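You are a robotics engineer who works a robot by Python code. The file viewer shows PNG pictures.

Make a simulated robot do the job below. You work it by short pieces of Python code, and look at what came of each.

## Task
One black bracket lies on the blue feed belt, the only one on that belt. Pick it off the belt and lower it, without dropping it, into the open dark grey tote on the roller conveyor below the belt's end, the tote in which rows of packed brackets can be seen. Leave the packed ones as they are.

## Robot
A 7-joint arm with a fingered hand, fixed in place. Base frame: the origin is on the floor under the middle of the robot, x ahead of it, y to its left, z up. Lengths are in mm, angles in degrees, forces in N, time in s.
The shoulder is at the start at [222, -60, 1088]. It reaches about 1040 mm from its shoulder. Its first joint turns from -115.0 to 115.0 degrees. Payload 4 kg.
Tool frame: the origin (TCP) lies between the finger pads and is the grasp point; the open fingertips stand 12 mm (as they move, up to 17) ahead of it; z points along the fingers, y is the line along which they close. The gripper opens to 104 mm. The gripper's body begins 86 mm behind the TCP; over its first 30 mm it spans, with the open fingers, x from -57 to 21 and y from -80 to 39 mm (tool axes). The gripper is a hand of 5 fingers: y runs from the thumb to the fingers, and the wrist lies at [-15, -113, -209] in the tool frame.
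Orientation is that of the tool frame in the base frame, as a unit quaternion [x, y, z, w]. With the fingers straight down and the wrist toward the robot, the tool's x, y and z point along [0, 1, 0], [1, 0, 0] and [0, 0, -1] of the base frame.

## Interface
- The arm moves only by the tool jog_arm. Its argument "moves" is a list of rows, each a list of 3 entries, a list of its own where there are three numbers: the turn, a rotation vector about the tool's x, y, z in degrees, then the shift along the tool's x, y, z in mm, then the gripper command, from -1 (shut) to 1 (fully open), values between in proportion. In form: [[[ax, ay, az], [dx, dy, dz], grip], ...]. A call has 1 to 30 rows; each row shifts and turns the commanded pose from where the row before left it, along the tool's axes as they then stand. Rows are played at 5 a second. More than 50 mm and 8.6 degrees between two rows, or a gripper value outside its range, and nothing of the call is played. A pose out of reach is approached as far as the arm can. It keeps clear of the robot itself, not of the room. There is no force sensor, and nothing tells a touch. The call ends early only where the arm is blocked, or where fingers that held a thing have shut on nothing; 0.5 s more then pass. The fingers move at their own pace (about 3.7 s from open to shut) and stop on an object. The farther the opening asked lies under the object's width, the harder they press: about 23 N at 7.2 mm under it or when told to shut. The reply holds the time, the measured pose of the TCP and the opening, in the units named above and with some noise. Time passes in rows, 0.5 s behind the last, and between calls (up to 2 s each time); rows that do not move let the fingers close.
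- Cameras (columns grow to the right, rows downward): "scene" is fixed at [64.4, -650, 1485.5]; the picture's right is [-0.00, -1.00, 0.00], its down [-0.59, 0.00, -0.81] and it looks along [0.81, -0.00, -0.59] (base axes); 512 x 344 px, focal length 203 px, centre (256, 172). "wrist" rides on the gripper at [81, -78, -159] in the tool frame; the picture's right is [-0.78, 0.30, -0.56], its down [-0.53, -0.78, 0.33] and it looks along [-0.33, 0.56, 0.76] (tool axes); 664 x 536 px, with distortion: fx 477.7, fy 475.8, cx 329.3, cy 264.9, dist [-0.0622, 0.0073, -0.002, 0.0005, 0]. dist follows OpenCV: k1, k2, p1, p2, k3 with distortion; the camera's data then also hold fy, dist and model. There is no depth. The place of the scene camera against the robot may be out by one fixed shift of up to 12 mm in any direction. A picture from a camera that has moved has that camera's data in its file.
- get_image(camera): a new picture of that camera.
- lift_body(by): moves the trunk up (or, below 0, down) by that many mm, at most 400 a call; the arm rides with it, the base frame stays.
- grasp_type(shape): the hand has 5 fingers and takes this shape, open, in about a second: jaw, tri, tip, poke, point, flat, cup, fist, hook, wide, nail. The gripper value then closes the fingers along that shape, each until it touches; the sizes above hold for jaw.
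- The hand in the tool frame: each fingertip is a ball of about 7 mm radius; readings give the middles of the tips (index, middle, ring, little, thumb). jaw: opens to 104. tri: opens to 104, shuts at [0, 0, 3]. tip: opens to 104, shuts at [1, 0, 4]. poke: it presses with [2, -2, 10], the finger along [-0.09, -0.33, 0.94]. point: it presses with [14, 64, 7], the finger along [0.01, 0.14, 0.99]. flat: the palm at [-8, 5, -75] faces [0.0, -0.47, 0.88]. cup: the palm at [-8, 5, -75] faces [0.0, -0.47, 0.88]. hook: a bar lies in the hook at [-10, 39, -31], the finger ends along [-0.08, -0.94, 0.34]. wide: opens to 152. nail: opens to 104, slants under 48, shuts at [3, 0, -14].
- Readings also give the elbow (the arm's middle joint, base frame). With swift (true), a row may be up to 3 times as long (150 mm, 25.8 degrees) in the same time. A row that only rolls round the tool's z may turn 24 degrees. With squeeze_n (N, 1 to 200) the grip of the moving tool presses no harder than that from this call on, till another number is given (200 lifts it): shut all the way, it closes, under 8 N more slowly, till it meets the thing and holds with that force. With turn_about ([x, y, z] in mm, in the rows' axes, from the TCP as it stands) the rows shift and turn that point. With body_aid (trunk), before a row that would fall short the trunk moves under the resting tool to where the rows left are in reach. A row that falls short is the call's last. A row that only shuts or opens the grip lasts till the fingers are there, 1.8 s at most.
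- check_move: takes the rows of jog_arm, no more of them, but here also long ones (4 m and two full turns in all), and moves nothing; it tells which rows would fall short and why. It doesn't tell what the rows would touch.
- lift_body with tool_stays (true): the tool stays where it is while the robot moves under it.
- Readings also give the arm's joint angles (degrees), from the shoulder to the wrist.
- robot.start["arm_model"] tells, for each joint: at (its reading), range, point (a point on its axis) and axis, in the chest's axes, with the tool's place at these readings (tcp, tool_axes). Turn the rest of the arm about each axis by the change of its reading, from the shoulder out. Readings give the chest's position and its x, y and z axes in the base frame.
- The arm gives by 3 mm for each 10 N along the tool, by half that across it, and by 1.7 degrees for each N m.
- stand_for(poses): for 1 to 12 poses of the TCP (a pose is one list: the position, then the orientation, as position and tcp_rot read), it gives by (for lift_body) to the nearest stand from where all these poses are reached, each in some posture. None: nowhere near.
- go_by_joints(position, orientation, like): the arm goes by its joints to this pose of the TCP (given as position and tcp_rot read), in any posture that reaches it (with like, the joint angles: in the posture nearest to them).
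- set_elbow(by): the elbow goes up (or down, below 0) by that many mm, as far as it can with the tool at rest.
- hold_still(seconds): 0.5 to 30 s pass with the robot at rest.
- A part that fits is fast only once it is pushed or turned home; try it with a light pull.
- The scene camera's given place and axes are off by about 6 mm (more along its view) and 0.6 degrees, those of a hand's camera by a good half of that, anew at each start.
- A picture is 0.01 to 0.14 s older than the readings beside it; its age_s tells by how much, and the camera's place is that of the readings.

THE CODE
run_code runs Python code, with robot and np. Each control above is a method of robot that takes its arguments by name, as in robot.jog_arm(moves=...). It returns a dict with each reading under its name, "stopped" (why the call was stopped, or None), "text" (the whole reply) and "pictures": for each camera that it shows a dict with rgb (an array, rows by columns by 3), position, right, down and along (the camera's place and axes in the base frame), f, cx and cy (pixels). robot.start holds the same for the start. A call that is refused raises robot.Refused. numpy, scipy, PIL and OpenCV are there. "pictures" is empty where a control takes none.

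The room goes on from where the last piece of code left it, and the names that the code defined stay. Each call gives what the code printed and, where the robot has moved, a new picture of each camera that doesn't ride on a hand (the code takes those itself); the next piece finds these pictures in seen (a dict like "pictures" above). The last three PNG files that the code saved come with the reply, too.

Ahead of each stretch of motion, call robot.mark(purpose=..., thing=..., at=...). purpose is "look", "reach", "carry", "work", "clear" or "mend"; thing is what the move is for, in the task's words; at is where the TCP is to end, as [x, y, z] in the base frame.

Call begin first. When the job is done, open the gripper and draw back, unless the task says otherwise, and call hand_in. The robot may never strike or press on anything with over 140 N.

Request:
begin()

```text
The code runs in /workdir/runs/start0.
time: 0.0
position: [288.0, -544.0, 1336.1]
tcp_rot: [0.707, 0.707, 0.0, 0.0]
width: 103.8
shape: jaw
fingertips: [[6.4, 57.3, 2.6], [-11.6, 59.4, 3.9], [-28.4, 58.7, 0.6], [-43.2, 56.6, -18.8], [-0.4, -59.1, 2.0]]
joint angles: [82.5, 12.0, -16.5, 76.7, 40.2, 96.5, -95.8]
elbow: [229.2, -186.3, 1493.8]
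trunk travel left (down, up): [-623.0, 287.0]
chest position: [223.3, -1.4, 1086.2]
chest axes: [[1.0, -0.0002, -0.0005], [0.0002, 1.0, 0.0009], [0.0005, -0.0009, 1.0]]
at 0 s; pictures: scene
```

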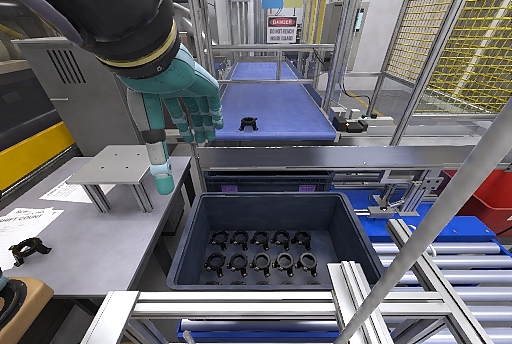

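```python
from PIL import Image
import json
print({k:v for k,v in robot.start.items() if k not in('pictures','text')})
s=robot.get_image(camera='scene'); w=robot.get_image(camera='wrist')
S0=s['pictures']['scene']; W0=w['pictures']['wrist']
for P in (S0,W0): print({k:v for k,v in P.items() if k!='rgb'})
Image.fromarray(S0['rgb']).resize((1536,1032),Image.LANCZOS).save('s0.png')
Image.fromarray(W0['rgb']).resize((1328,1072),Image.LANCZOS).save('w0.png')
```

```text
{'stopped': None, 'time': 0.0, 'position': [288.0, -544.0, 1336.1], 'tcp_rot': [0.707, 0.707, 0.0, 0.0], 'width': 103.8, 'shape': 'jaw', 'fingertips': [[6.4, 57.3, 2.6], [-11.6, 59.4, 3.9], [-28.4, 58.7, 0.6], [-43.2, 56.6, -18.8], [-0.4, -59.1, 2.0]], 'joint angles': [82.5, 12.0, -16.5, 76.7, 40.2, 96.5, -95.8], 'elbow': [229.2, -186.3, 1493.8], 'trunk travel left (down, up)': [-623.0, 287.0], 'chest position': [223.3, -1.4, 1086.2], 'chest axes': [[1.0, -0.0002, -0.0005], [0.0002, 1.0, 0.0009], [0.0005, -0.0009, 1.0]], 'arm_model': {'at': [82.45, 12.04, -16.52, 76.73, 40.2, 96.49, -95.79], 'range': [[-112.0, 112.0], [-18.0, 155.0], [-147.0, 147.0], [2.0, 147.0], [-164.0, 164.0], [-115.0, 115.0], [-172.0, 172.0]], 'point': [[-0.5, -59.1, -99.5], [-0.6, -59.0, 0.5], [2.9, -85.2, 125.0], [4.5, -185.1, 407.3], [-10.9, -303.1, 451.0], [-48.8, -555.9, 458.8], [-6.6, -555.9, 402.9]], 'axis': [[0.0005, -0.0009, -1.0], [0.9913, 0.1313, 0.0004], [0.0269, -0.2059, 0.9782], [0.987, -0.1498, -0.0587], [-0.1482, -0.9885, 0.0307], [0.7942, -0.1005, 0.5993], [0.6023, -0.0008, -0.7983]], 'slides': [False, False, False, False, False, False, False], 'tcp': [64.8, -541.1, 249.6], 'tool_axes': [[0.0001, 1.0, -0.001], [1.0, -0.0001, 0.0006], [0.0006, -0.001, -1.0]]}}
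{'position': array([  64.4, -650. , 1485.5]), 'right': array([-0.0026, -1.    ,  0.    ]), 'down': array([-0.5901,  0.0015, -0.8074]), 'along': array([ 0.8074, -0.0021, -0.5901]), 'f': 203.0, 'cx': 256.0, 'cy': 172.0, 'age_s': 0.046}
{'position': array([ 212.3, -462.8, 1493.8]), 'right': array([ 0.2962, -0.7776,  0.5547]), 'down': array([-0.7784, -0.5331, -0.3317]), 'along': array([ 0.5536, -0.3335, -0.7631]), 'f': 477.7, 'cx': 329.3, 'cy': 264.9, 'fy': 475.8, 'dist': array([-0.0622,  0.0073, -0.002 ,  0.0005,  0.    ]), 'model': 'radial', 'age_s': 0.015}
at 0 s; pictures: s0.png, w0.png
```

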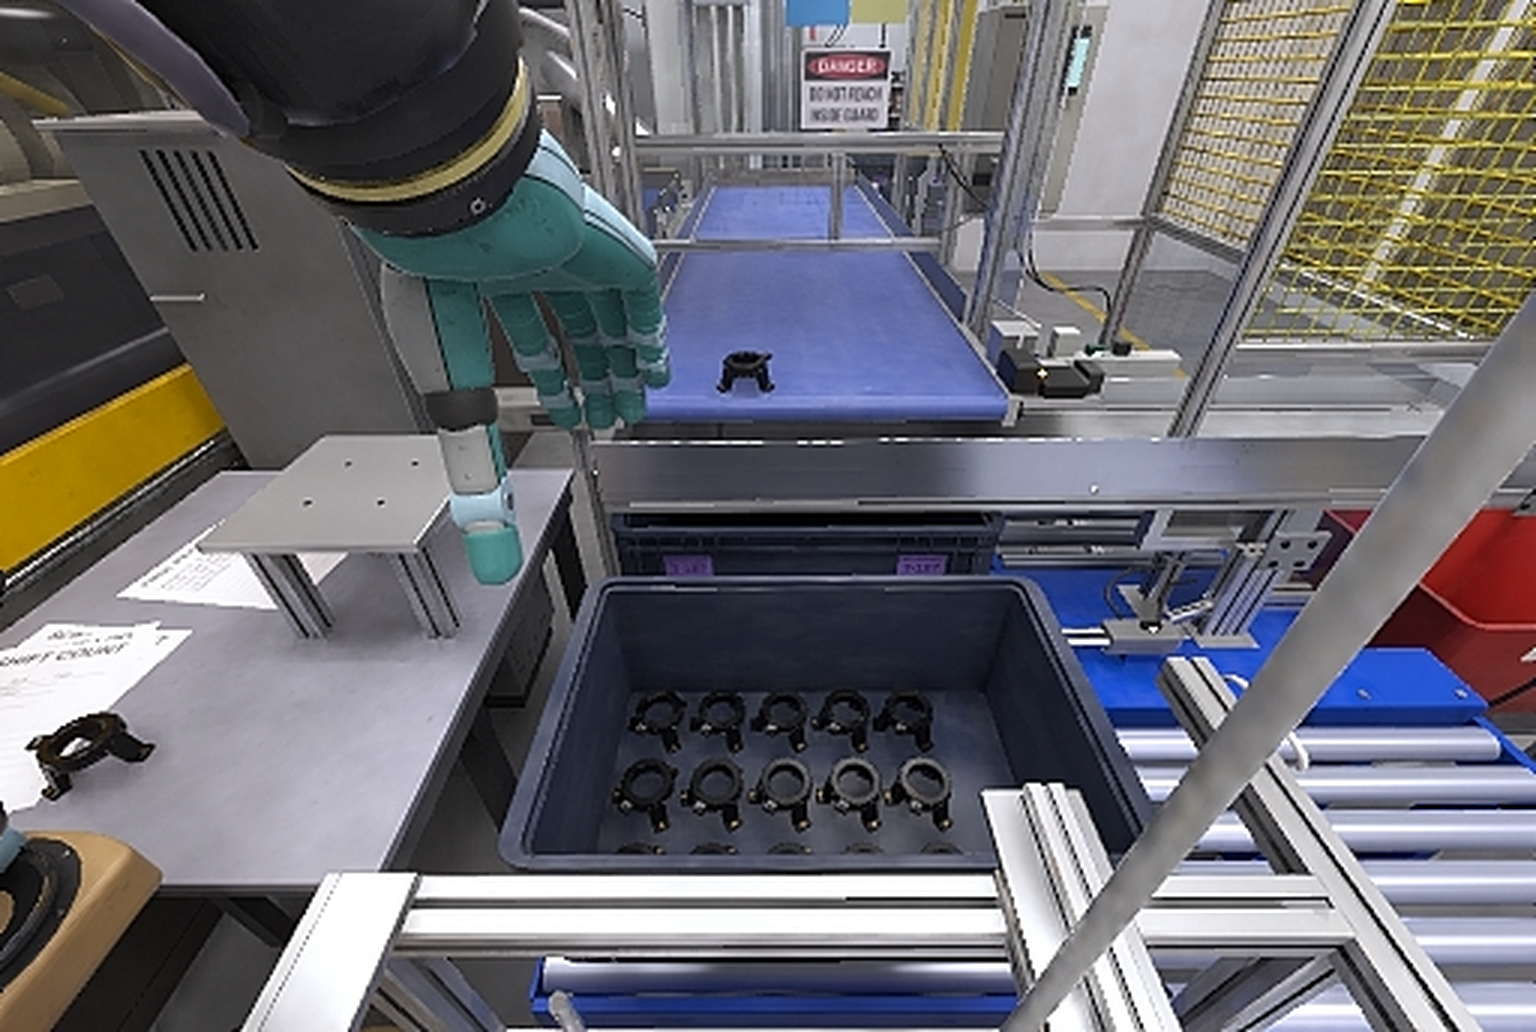

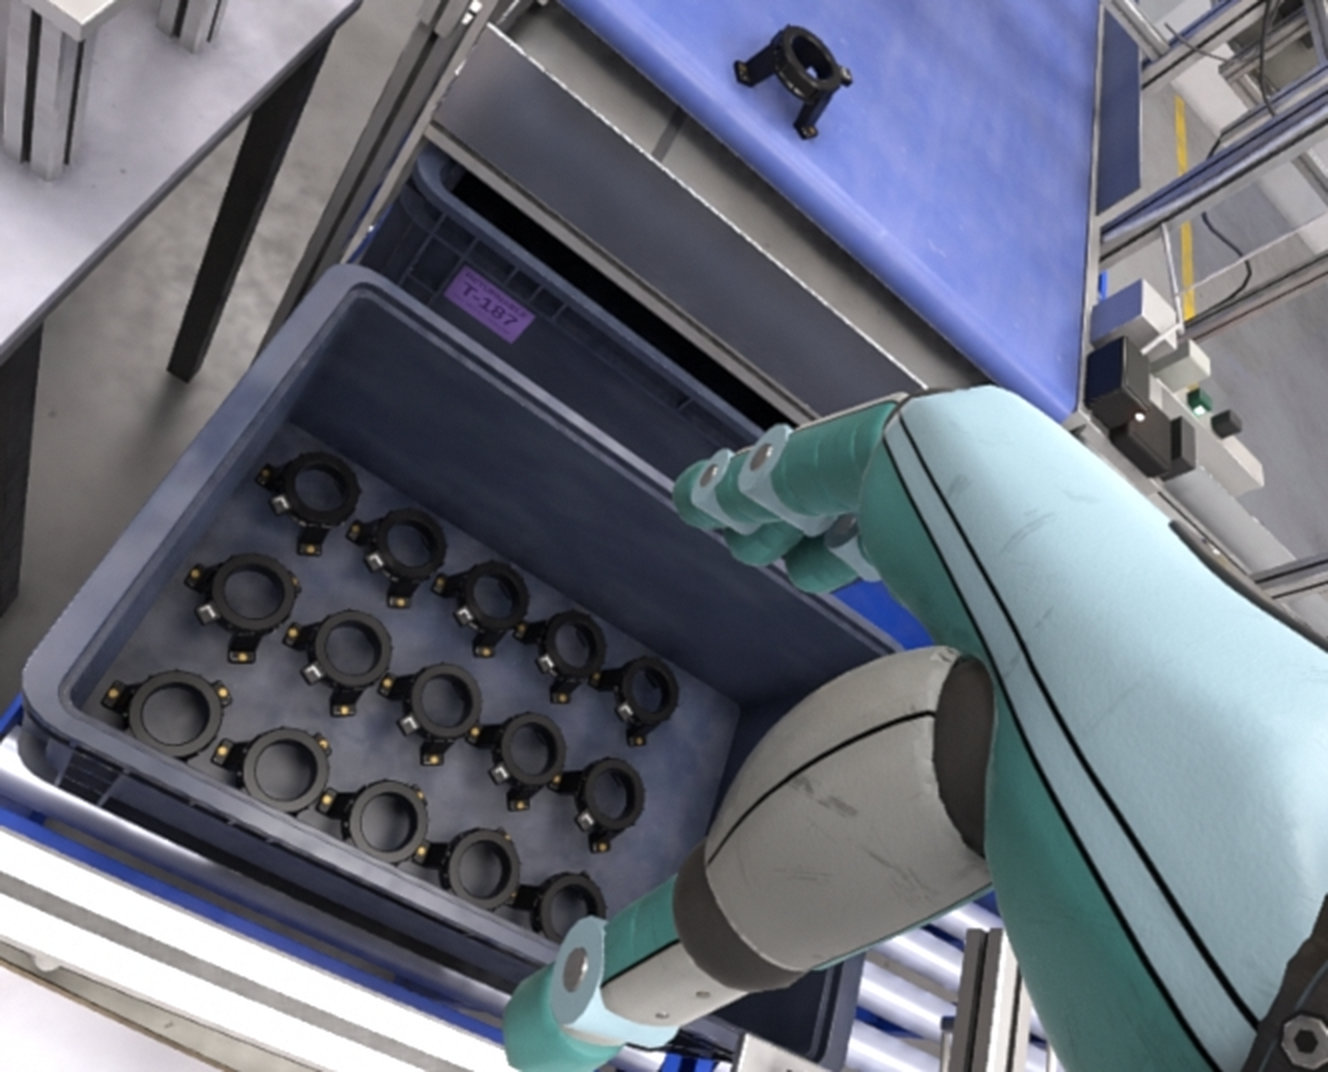

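```python
import cv2
from PIL import ImageDraw
from scipy.spatial.transform import Rotation as Rot
np.set_printoptions(precision=1,suppress=True)
def ray(P,u,v):
    if 'dist' in P:
        K=np.array([[P['f'],0,P['cx']],[0,P['fy'],P['cy']],[0,0,1]])
        x,y=cv2.undistortPoints(np.array([[[u,v]]],float),K,np.array(P['dist']))[0,0]
    else:
        x,y=(u-P['cx'])/P['f'],(v-P['cy'])/P['f']
    d=x*np.array(P['right'])+y*np.array(P['down'])+np.array(P['along'])
    return np.array(P['position'],float),d/np.linalg.norm(d)
def proj(P,X):
    X=np.atleast_2d(np.array(X,float))-P['position']
    c=np.stack([X@P['right'],X@P['down'],X@P['along']],1)
    if 'dist' in P:
        K=np.array([[P['f'],0,P['cx']],[0,P['fy'],P['cy']],[0,0,1]])
        return cv2.projectPoints(c,np.zeros(3),np.zeros(3),K,np.array(P['dist']))[0][:,0]
    return c[:,:2]/c[:,2:]*P['f']+[P['cx'],P['cy']]
def tri(obs):
    A=np.zeros((3,3));b=np.zeros(3);rs=[]
    for P,u,v in obs:
        o,d=ray(P,u,v);M=np.eye(3)-np.outer(d,d);A+=M;b+=M@o;rs.append((o,M))
    X=np.linalg.solve(A,b)
    return X,[round(float(np.linalg.norm(M@(X-o))),1) for o,M in rs]
def onz(P,u,v,z):
    o,d=ray(P,u,v);return o+d*(z-o[2])/d[2]
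def crop(P,box,k,name,gamma=1.0,step=10,pts=None):
    x0,y0,x1,y1=box
    a=(255*(P['rgb'][y0:y1,x0:x1]/255.)**gamma).astype(np.uint8)
    im=Image.fromarray(a).resize(((x1-x0)*k,(y1-y0)*k),Image.BICUBIC);d=ImageDraw.Draw(im)
    for x in range(-(-x0//step)*step,x1,step):
        X=(x-x0+.5)*k;d.line([(X,0),(X,8)],fill='red');d.text((X+2,8),str(x),fill='yellow')
    for y in range(-(-y0//step)*step,y1,step):
        Y=(y-y0+.5)*k;d.line([(0,Y),(8,Y)],fill='red');d.text((10,Y-5),str(y),fill='yellow')
    if pts is not None:
        for u,v in pts:
            X=(u-x0+.5)*k;Y=(v-y0+.5)*k;d.ellipse([X-1.5,Y-1.5,X+1.5,Y+1.5],fill='red')
    im.save(name)
def avg(cam,n=6):
    ps=[robot.get_image(camera=cam)['pictures'][cam] for i in range(n)]
    P=dict(ps[-1]);P['rgb']=np.mean([p['rgb'] for p in ps],0).round().astype(np.uint8)
    for k in('position','right','down','along'):P[k]=np.mean([p[k] for p in ps],0)
    return P
S1=avg('scene');W1=avg('wrist')
crop(S1,(228,105,268,140),24,'a.png',0.7,5)
crop(W1,(355,0,440,80),12,'b.png',0.7,5)
crop(S1,(150,130,400,344),6,'c.png',0.7,10)
```

```text
at 0 s; pictures: a.png, b.png, c.png
```

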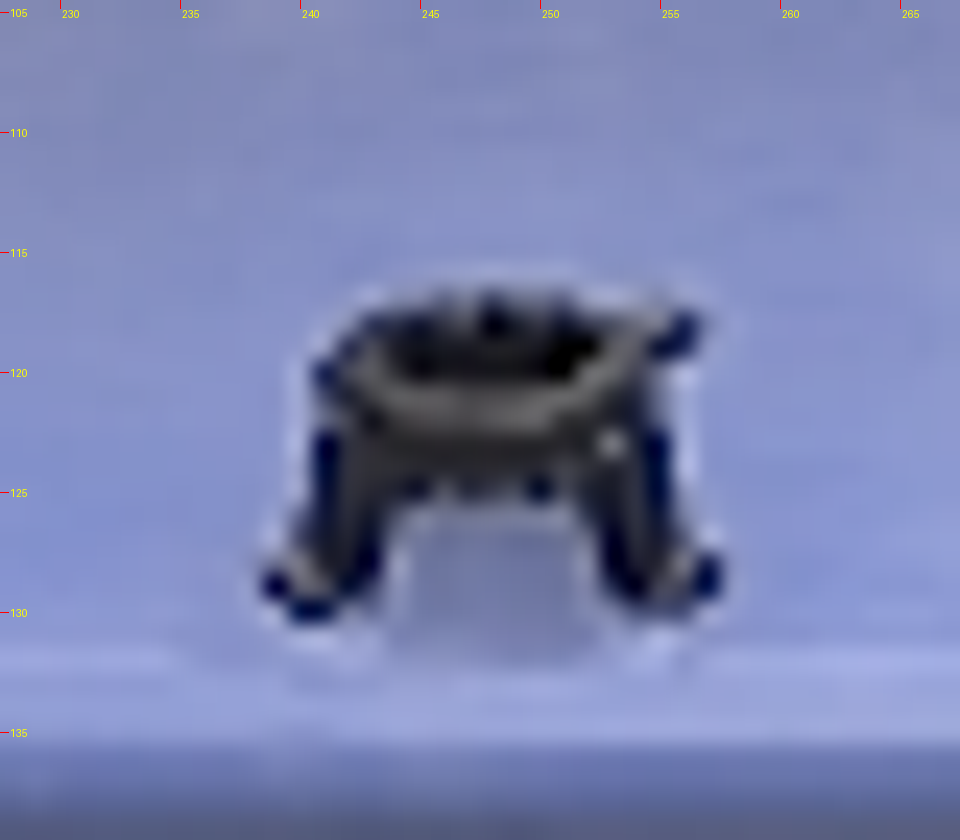

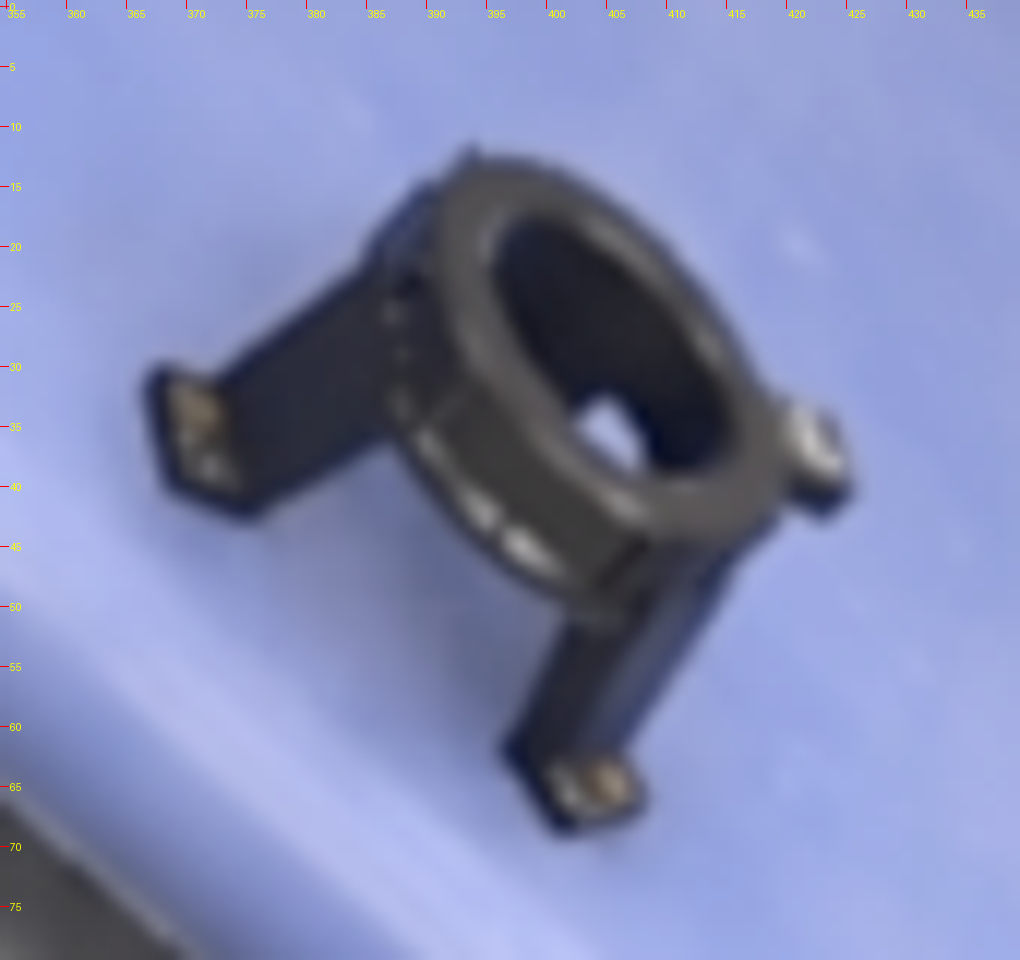

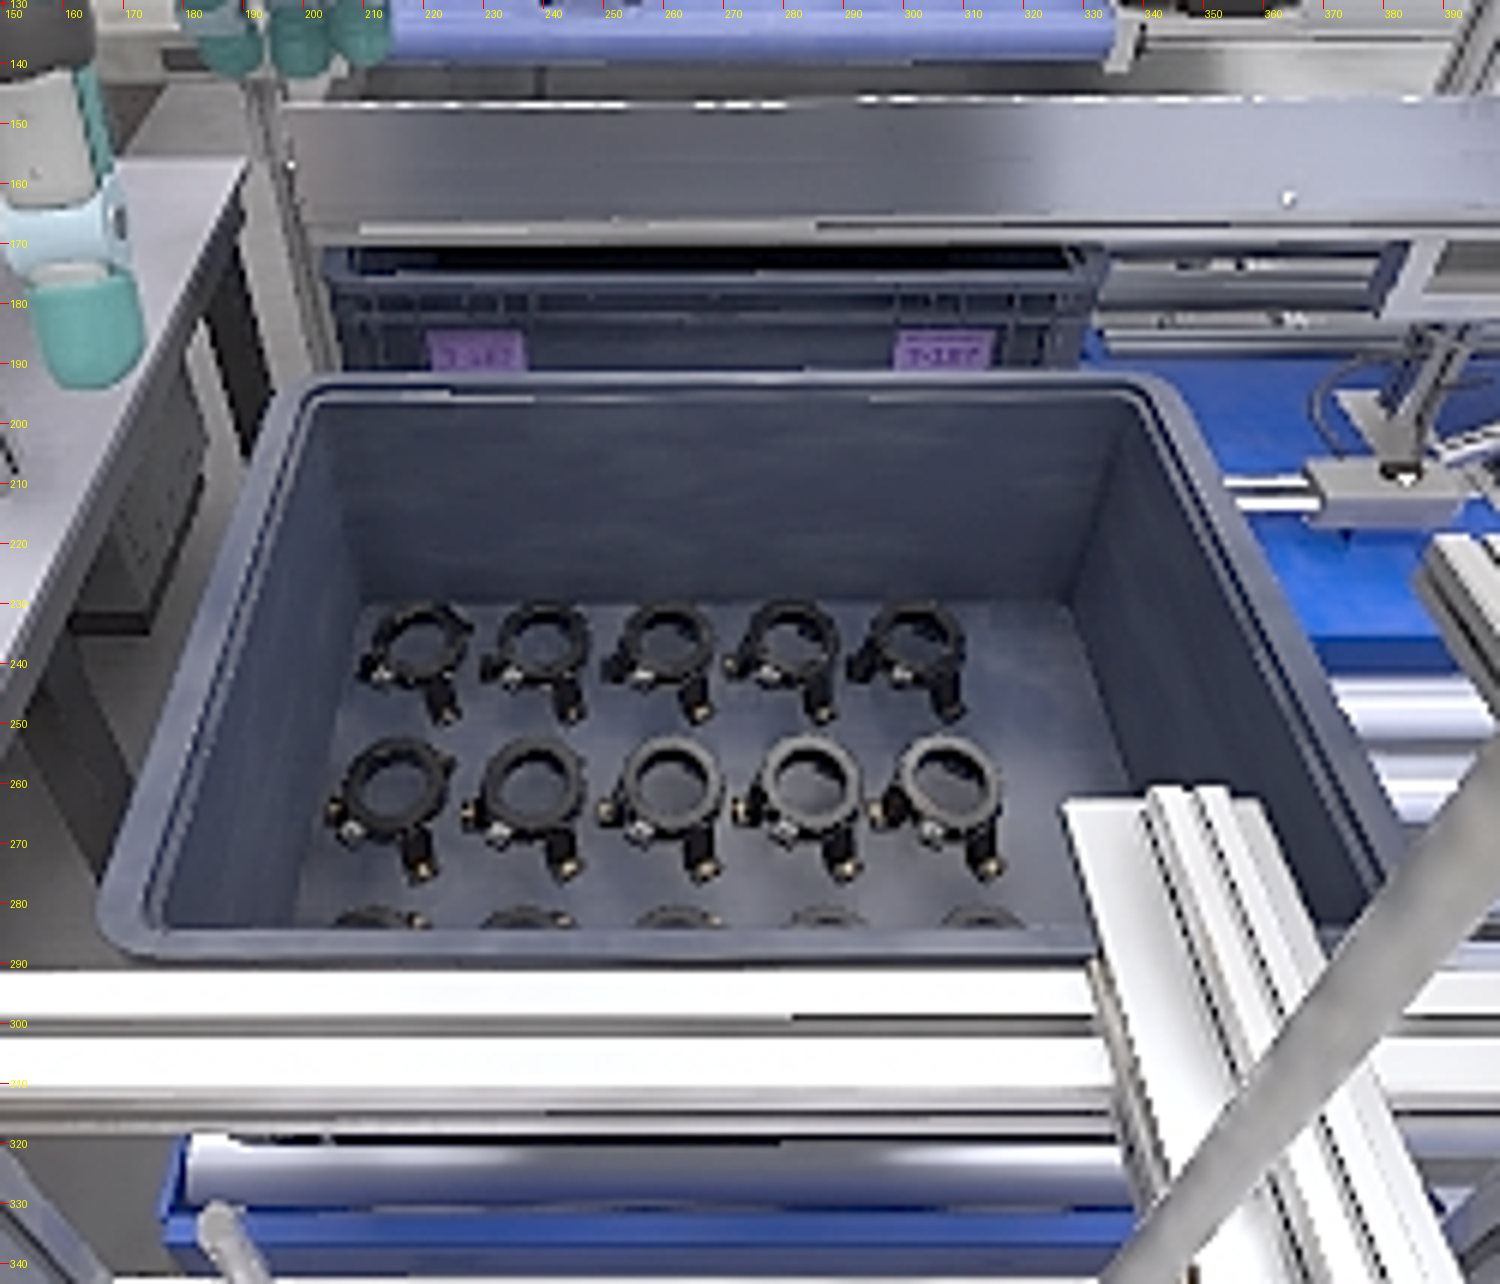

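```python
crop(W1,(0,110,400,536),4,'a.png',0.7,20)
crop(W1,(340,380,600,536),5,'b.png',0.8,10)
crop(S1,(0,225,70,280),16,'c.png',0.6,5)
pairs={'footL':((239.8,128.2),(370.8,33.8)),'footR':((255.8,128),(404.8,64.8)),'ring':((248,119.3),(405.3,28.5)),'clip':((255.3,117.8),(422.3,36.5)),
'r1_1':((217.5,236.3),(160.5,243)),'r1_5':((301,236),(323.5,344)),'r2_1':((213.5,260.7),(127,295)),'r2_5':((306,260),(305.5,396)),
'f1_1':((222.3,248),(154.5,274)),'f2_1':((218,274),(120,327.5)),'f2_5':((312.5,274),(299.5,423)),'f2_3':((265.3,274),(216.5,379)),
'floorFR':((326,229.5),(370,352)),'floorFL':((208,229.5),(143,210)),'rimFLin':((200,195),(178,143)),'beltR':((333,135),(537,205)),'lamp':((347,123.5),(569.5,207.5)),'shieldTL':((195,147),(245,12)),'labTL':((218.5,184.5),(232,133))}
for k,(a,b) in pairs.items(): print(k,*tri([(S1,*a),(W1,*b)]))
```

```text
footL [ 942.4 -572.7 1085.5] [9.7, 9.7]
footR [ 940.7 -647.1 1086.7] [10.0, 10.0]
ring [ 968.5 -611.1 1118. ] [9.6, 9.6]
clip [ 992.8 -645.2 1115.8] [9.6, 9.6]
r1_1 [ 585.4 -489.3  771.1] [3.5, 3.5]
r1_5 [ 594.6 -838.4  754.7] [6.7, 6.7]
r2_1 [ 483.8 -489.1  762.5] [2.7, 2.7]
r2_5 [ 487.8 -838.6  753.7] [5.9, 5.9]
f1_1 [ 547.4 -510.1  743.4] [5.5, 5.5]
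f2_1 [ 443.2 -508.2  740.1] [4.6, 4.6]
f2_5 [ 448.2 -859.   726. ] [5.9, 5.9]
f2_3 [ 446.  -682.5  733.2] [4.9, 4.9]
floorFR [ 655.2 -968.2  717.8] [8.2, 8.2]
floorFL [ 628.2 -438.8  758.5] [5.3, 5.3]
rimFLin [ 637.  -433.   952.2] [6.5, 6.5]
beltR [  903.7 -1000.   1075.7] [2.9, 2.9]
lamp [  923.9 -1056.5  1114.1] [10.8, 10.8]
shieldTL [ 762.9 -409.6 1091.1] [5.6, 5.6]
labTL [ 740.7 -485.3  917.8] [6.4, 6.4]
at 0 s; pictures: a.png, b.png, c.png
```

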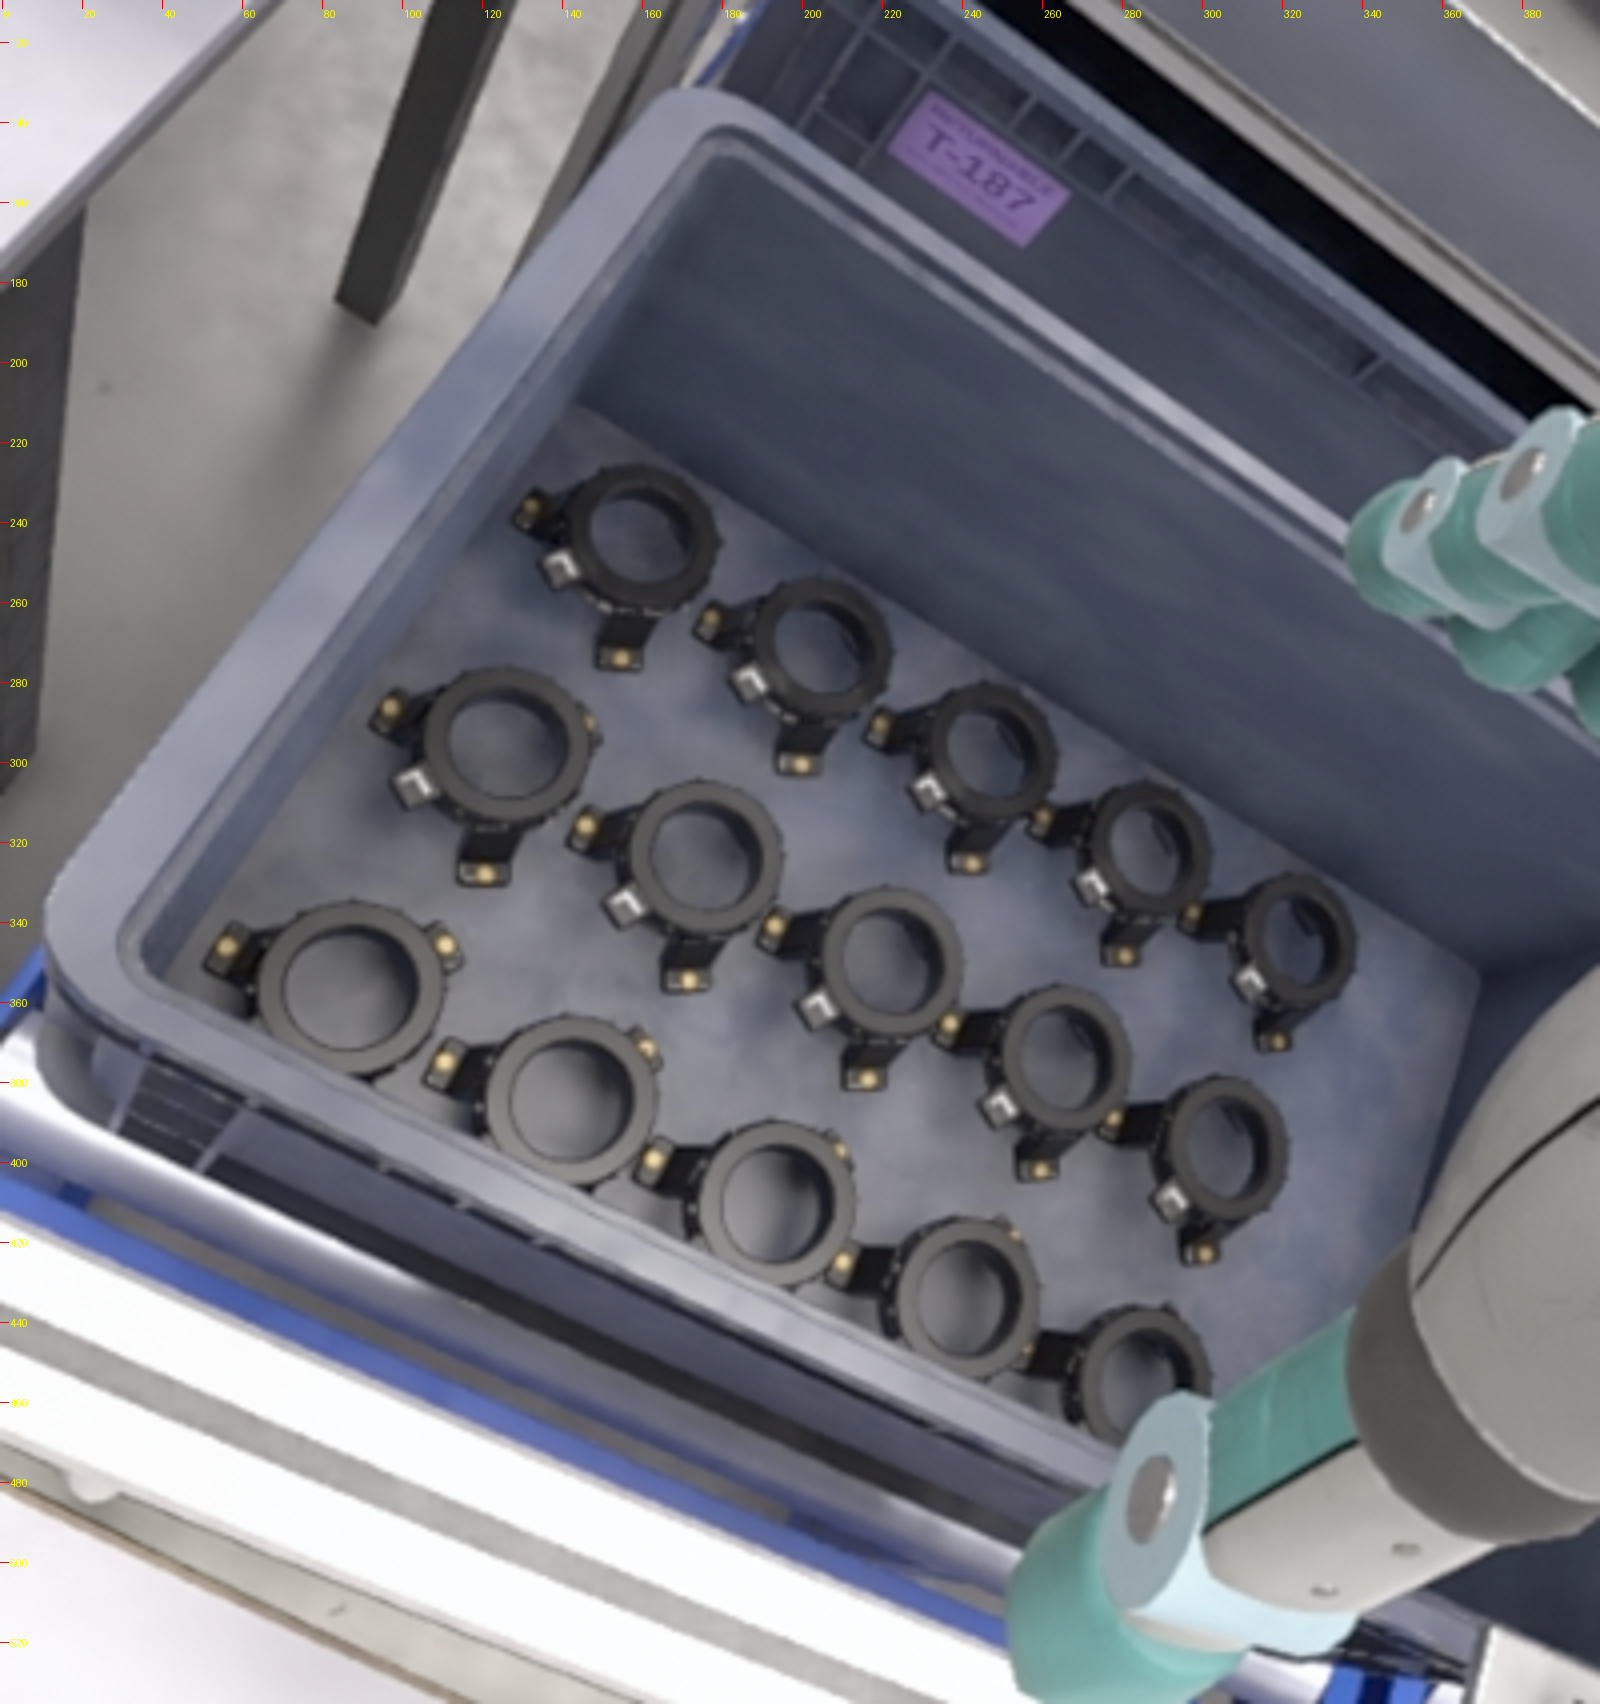

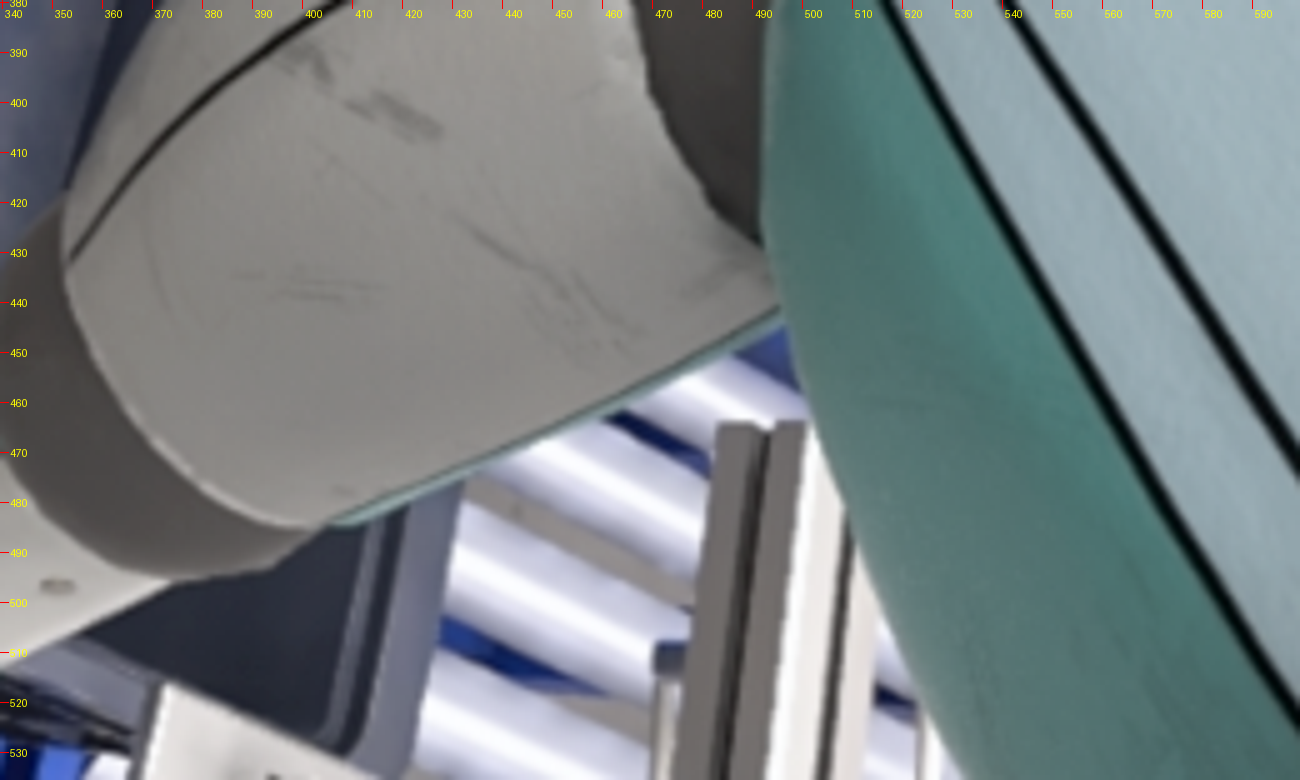

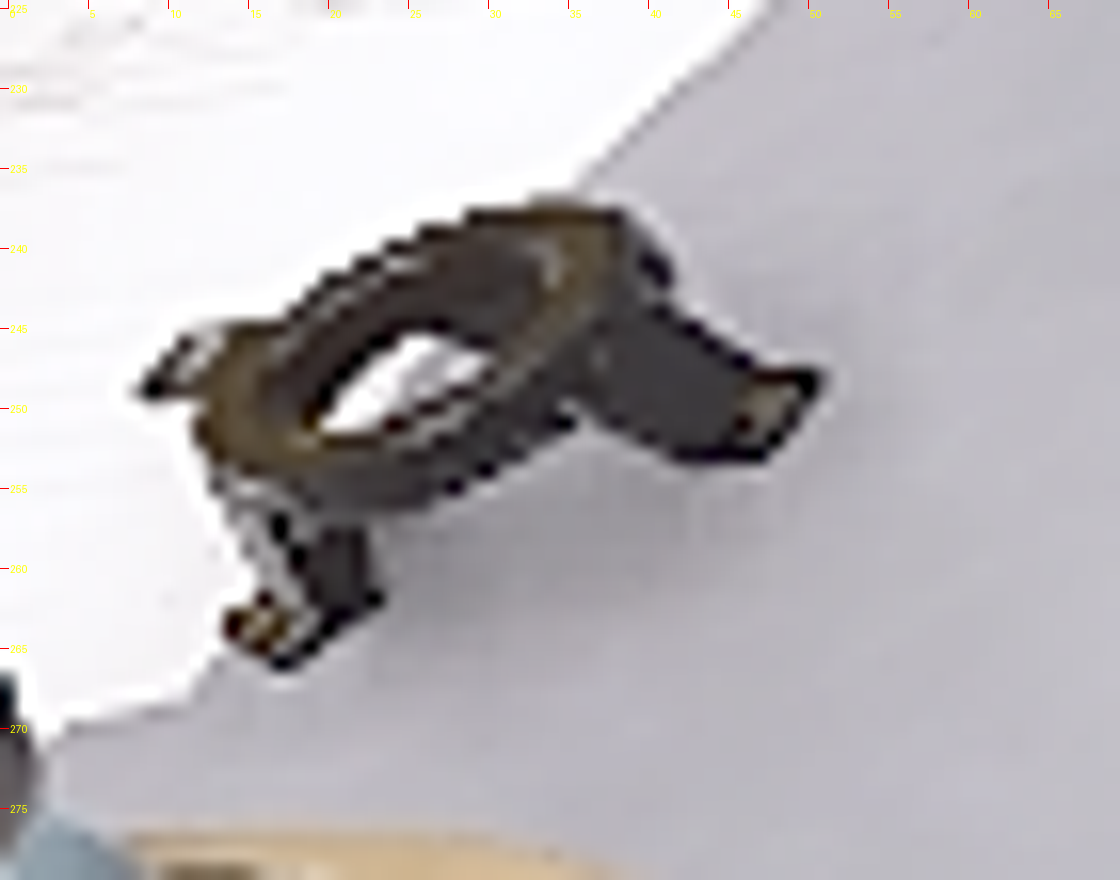

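```python
crop(S1,(50,90,250,300),6,'a.png',0.9,10)
crop(W1,(0,0,300,200),5,'b.png',0.9,10)
crop(W1,(480,0,664,300),5,'c.png',0.9,10)
AM=robot.start['arm_model']
A_at=np.array(AM['at']);A_p=np.array(AM['point']);A_ax=np.array(AM['axis']);A_ax/=np.linalg.norm(A_ax,axis=1)[:,None];A_rng=np.array(AM['range'])
def fk(q,chest=np.array([223.3,-1.4,1086.2]),Rc=np.eye(3)):
    R=np.eye(3);t=np.zeros(3);pts=[]
    for i in range(7):
        pts.append(R@A_p[i]+t)
        Ri=Rot.from_rotvec(A_ax[i]*np.radians(q[i]-A_at[i])).as_matrix()
        t=R@(A_p[i]-Ri@A_p[i])+t;R=R@Ri
    p=R@np.array(AM['tcp'])+t;Rt=R@np.array(AM['tool_axes']).T
    return Rc@p+chest,Rc@Rt,np.array(pts)@Rc.T+chest
print(fk(A_at))
for q4 in (2,10,20,30,40,60):
    q=A_at.copy();q[3]=q4;P=fk(q)[2];print(q4,np.linalg.norm(P[5]-P[1]))
```

```text
(array([ 288.1, -542.5, 1335.8]), array([[ 0.,  1.,  0.],
       [ 1., -0., -0.],
       [-0.,  0., -1.]]), array([[ 222.8,  -60.5,  986.7],
       [ 222.7,  -60.4, 1086.7],
       [ 226.2,  -86.6, 1211.2],
       [ 227.8, -186.5, 1493.5],
       [ 212.4, -304.5, 1537.2],
       [ 174.5, -557.3, 1545. ],
       [ 216.7, -557.3, 1489.1]]))
2 801.3191841488831
10 803.9940797917436
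20 801.8492253416161
30 793.6236551778786
40 779.38066063275
60 733.3267022401129
at 0 s; pictures: a.png, b.png, c.png
```

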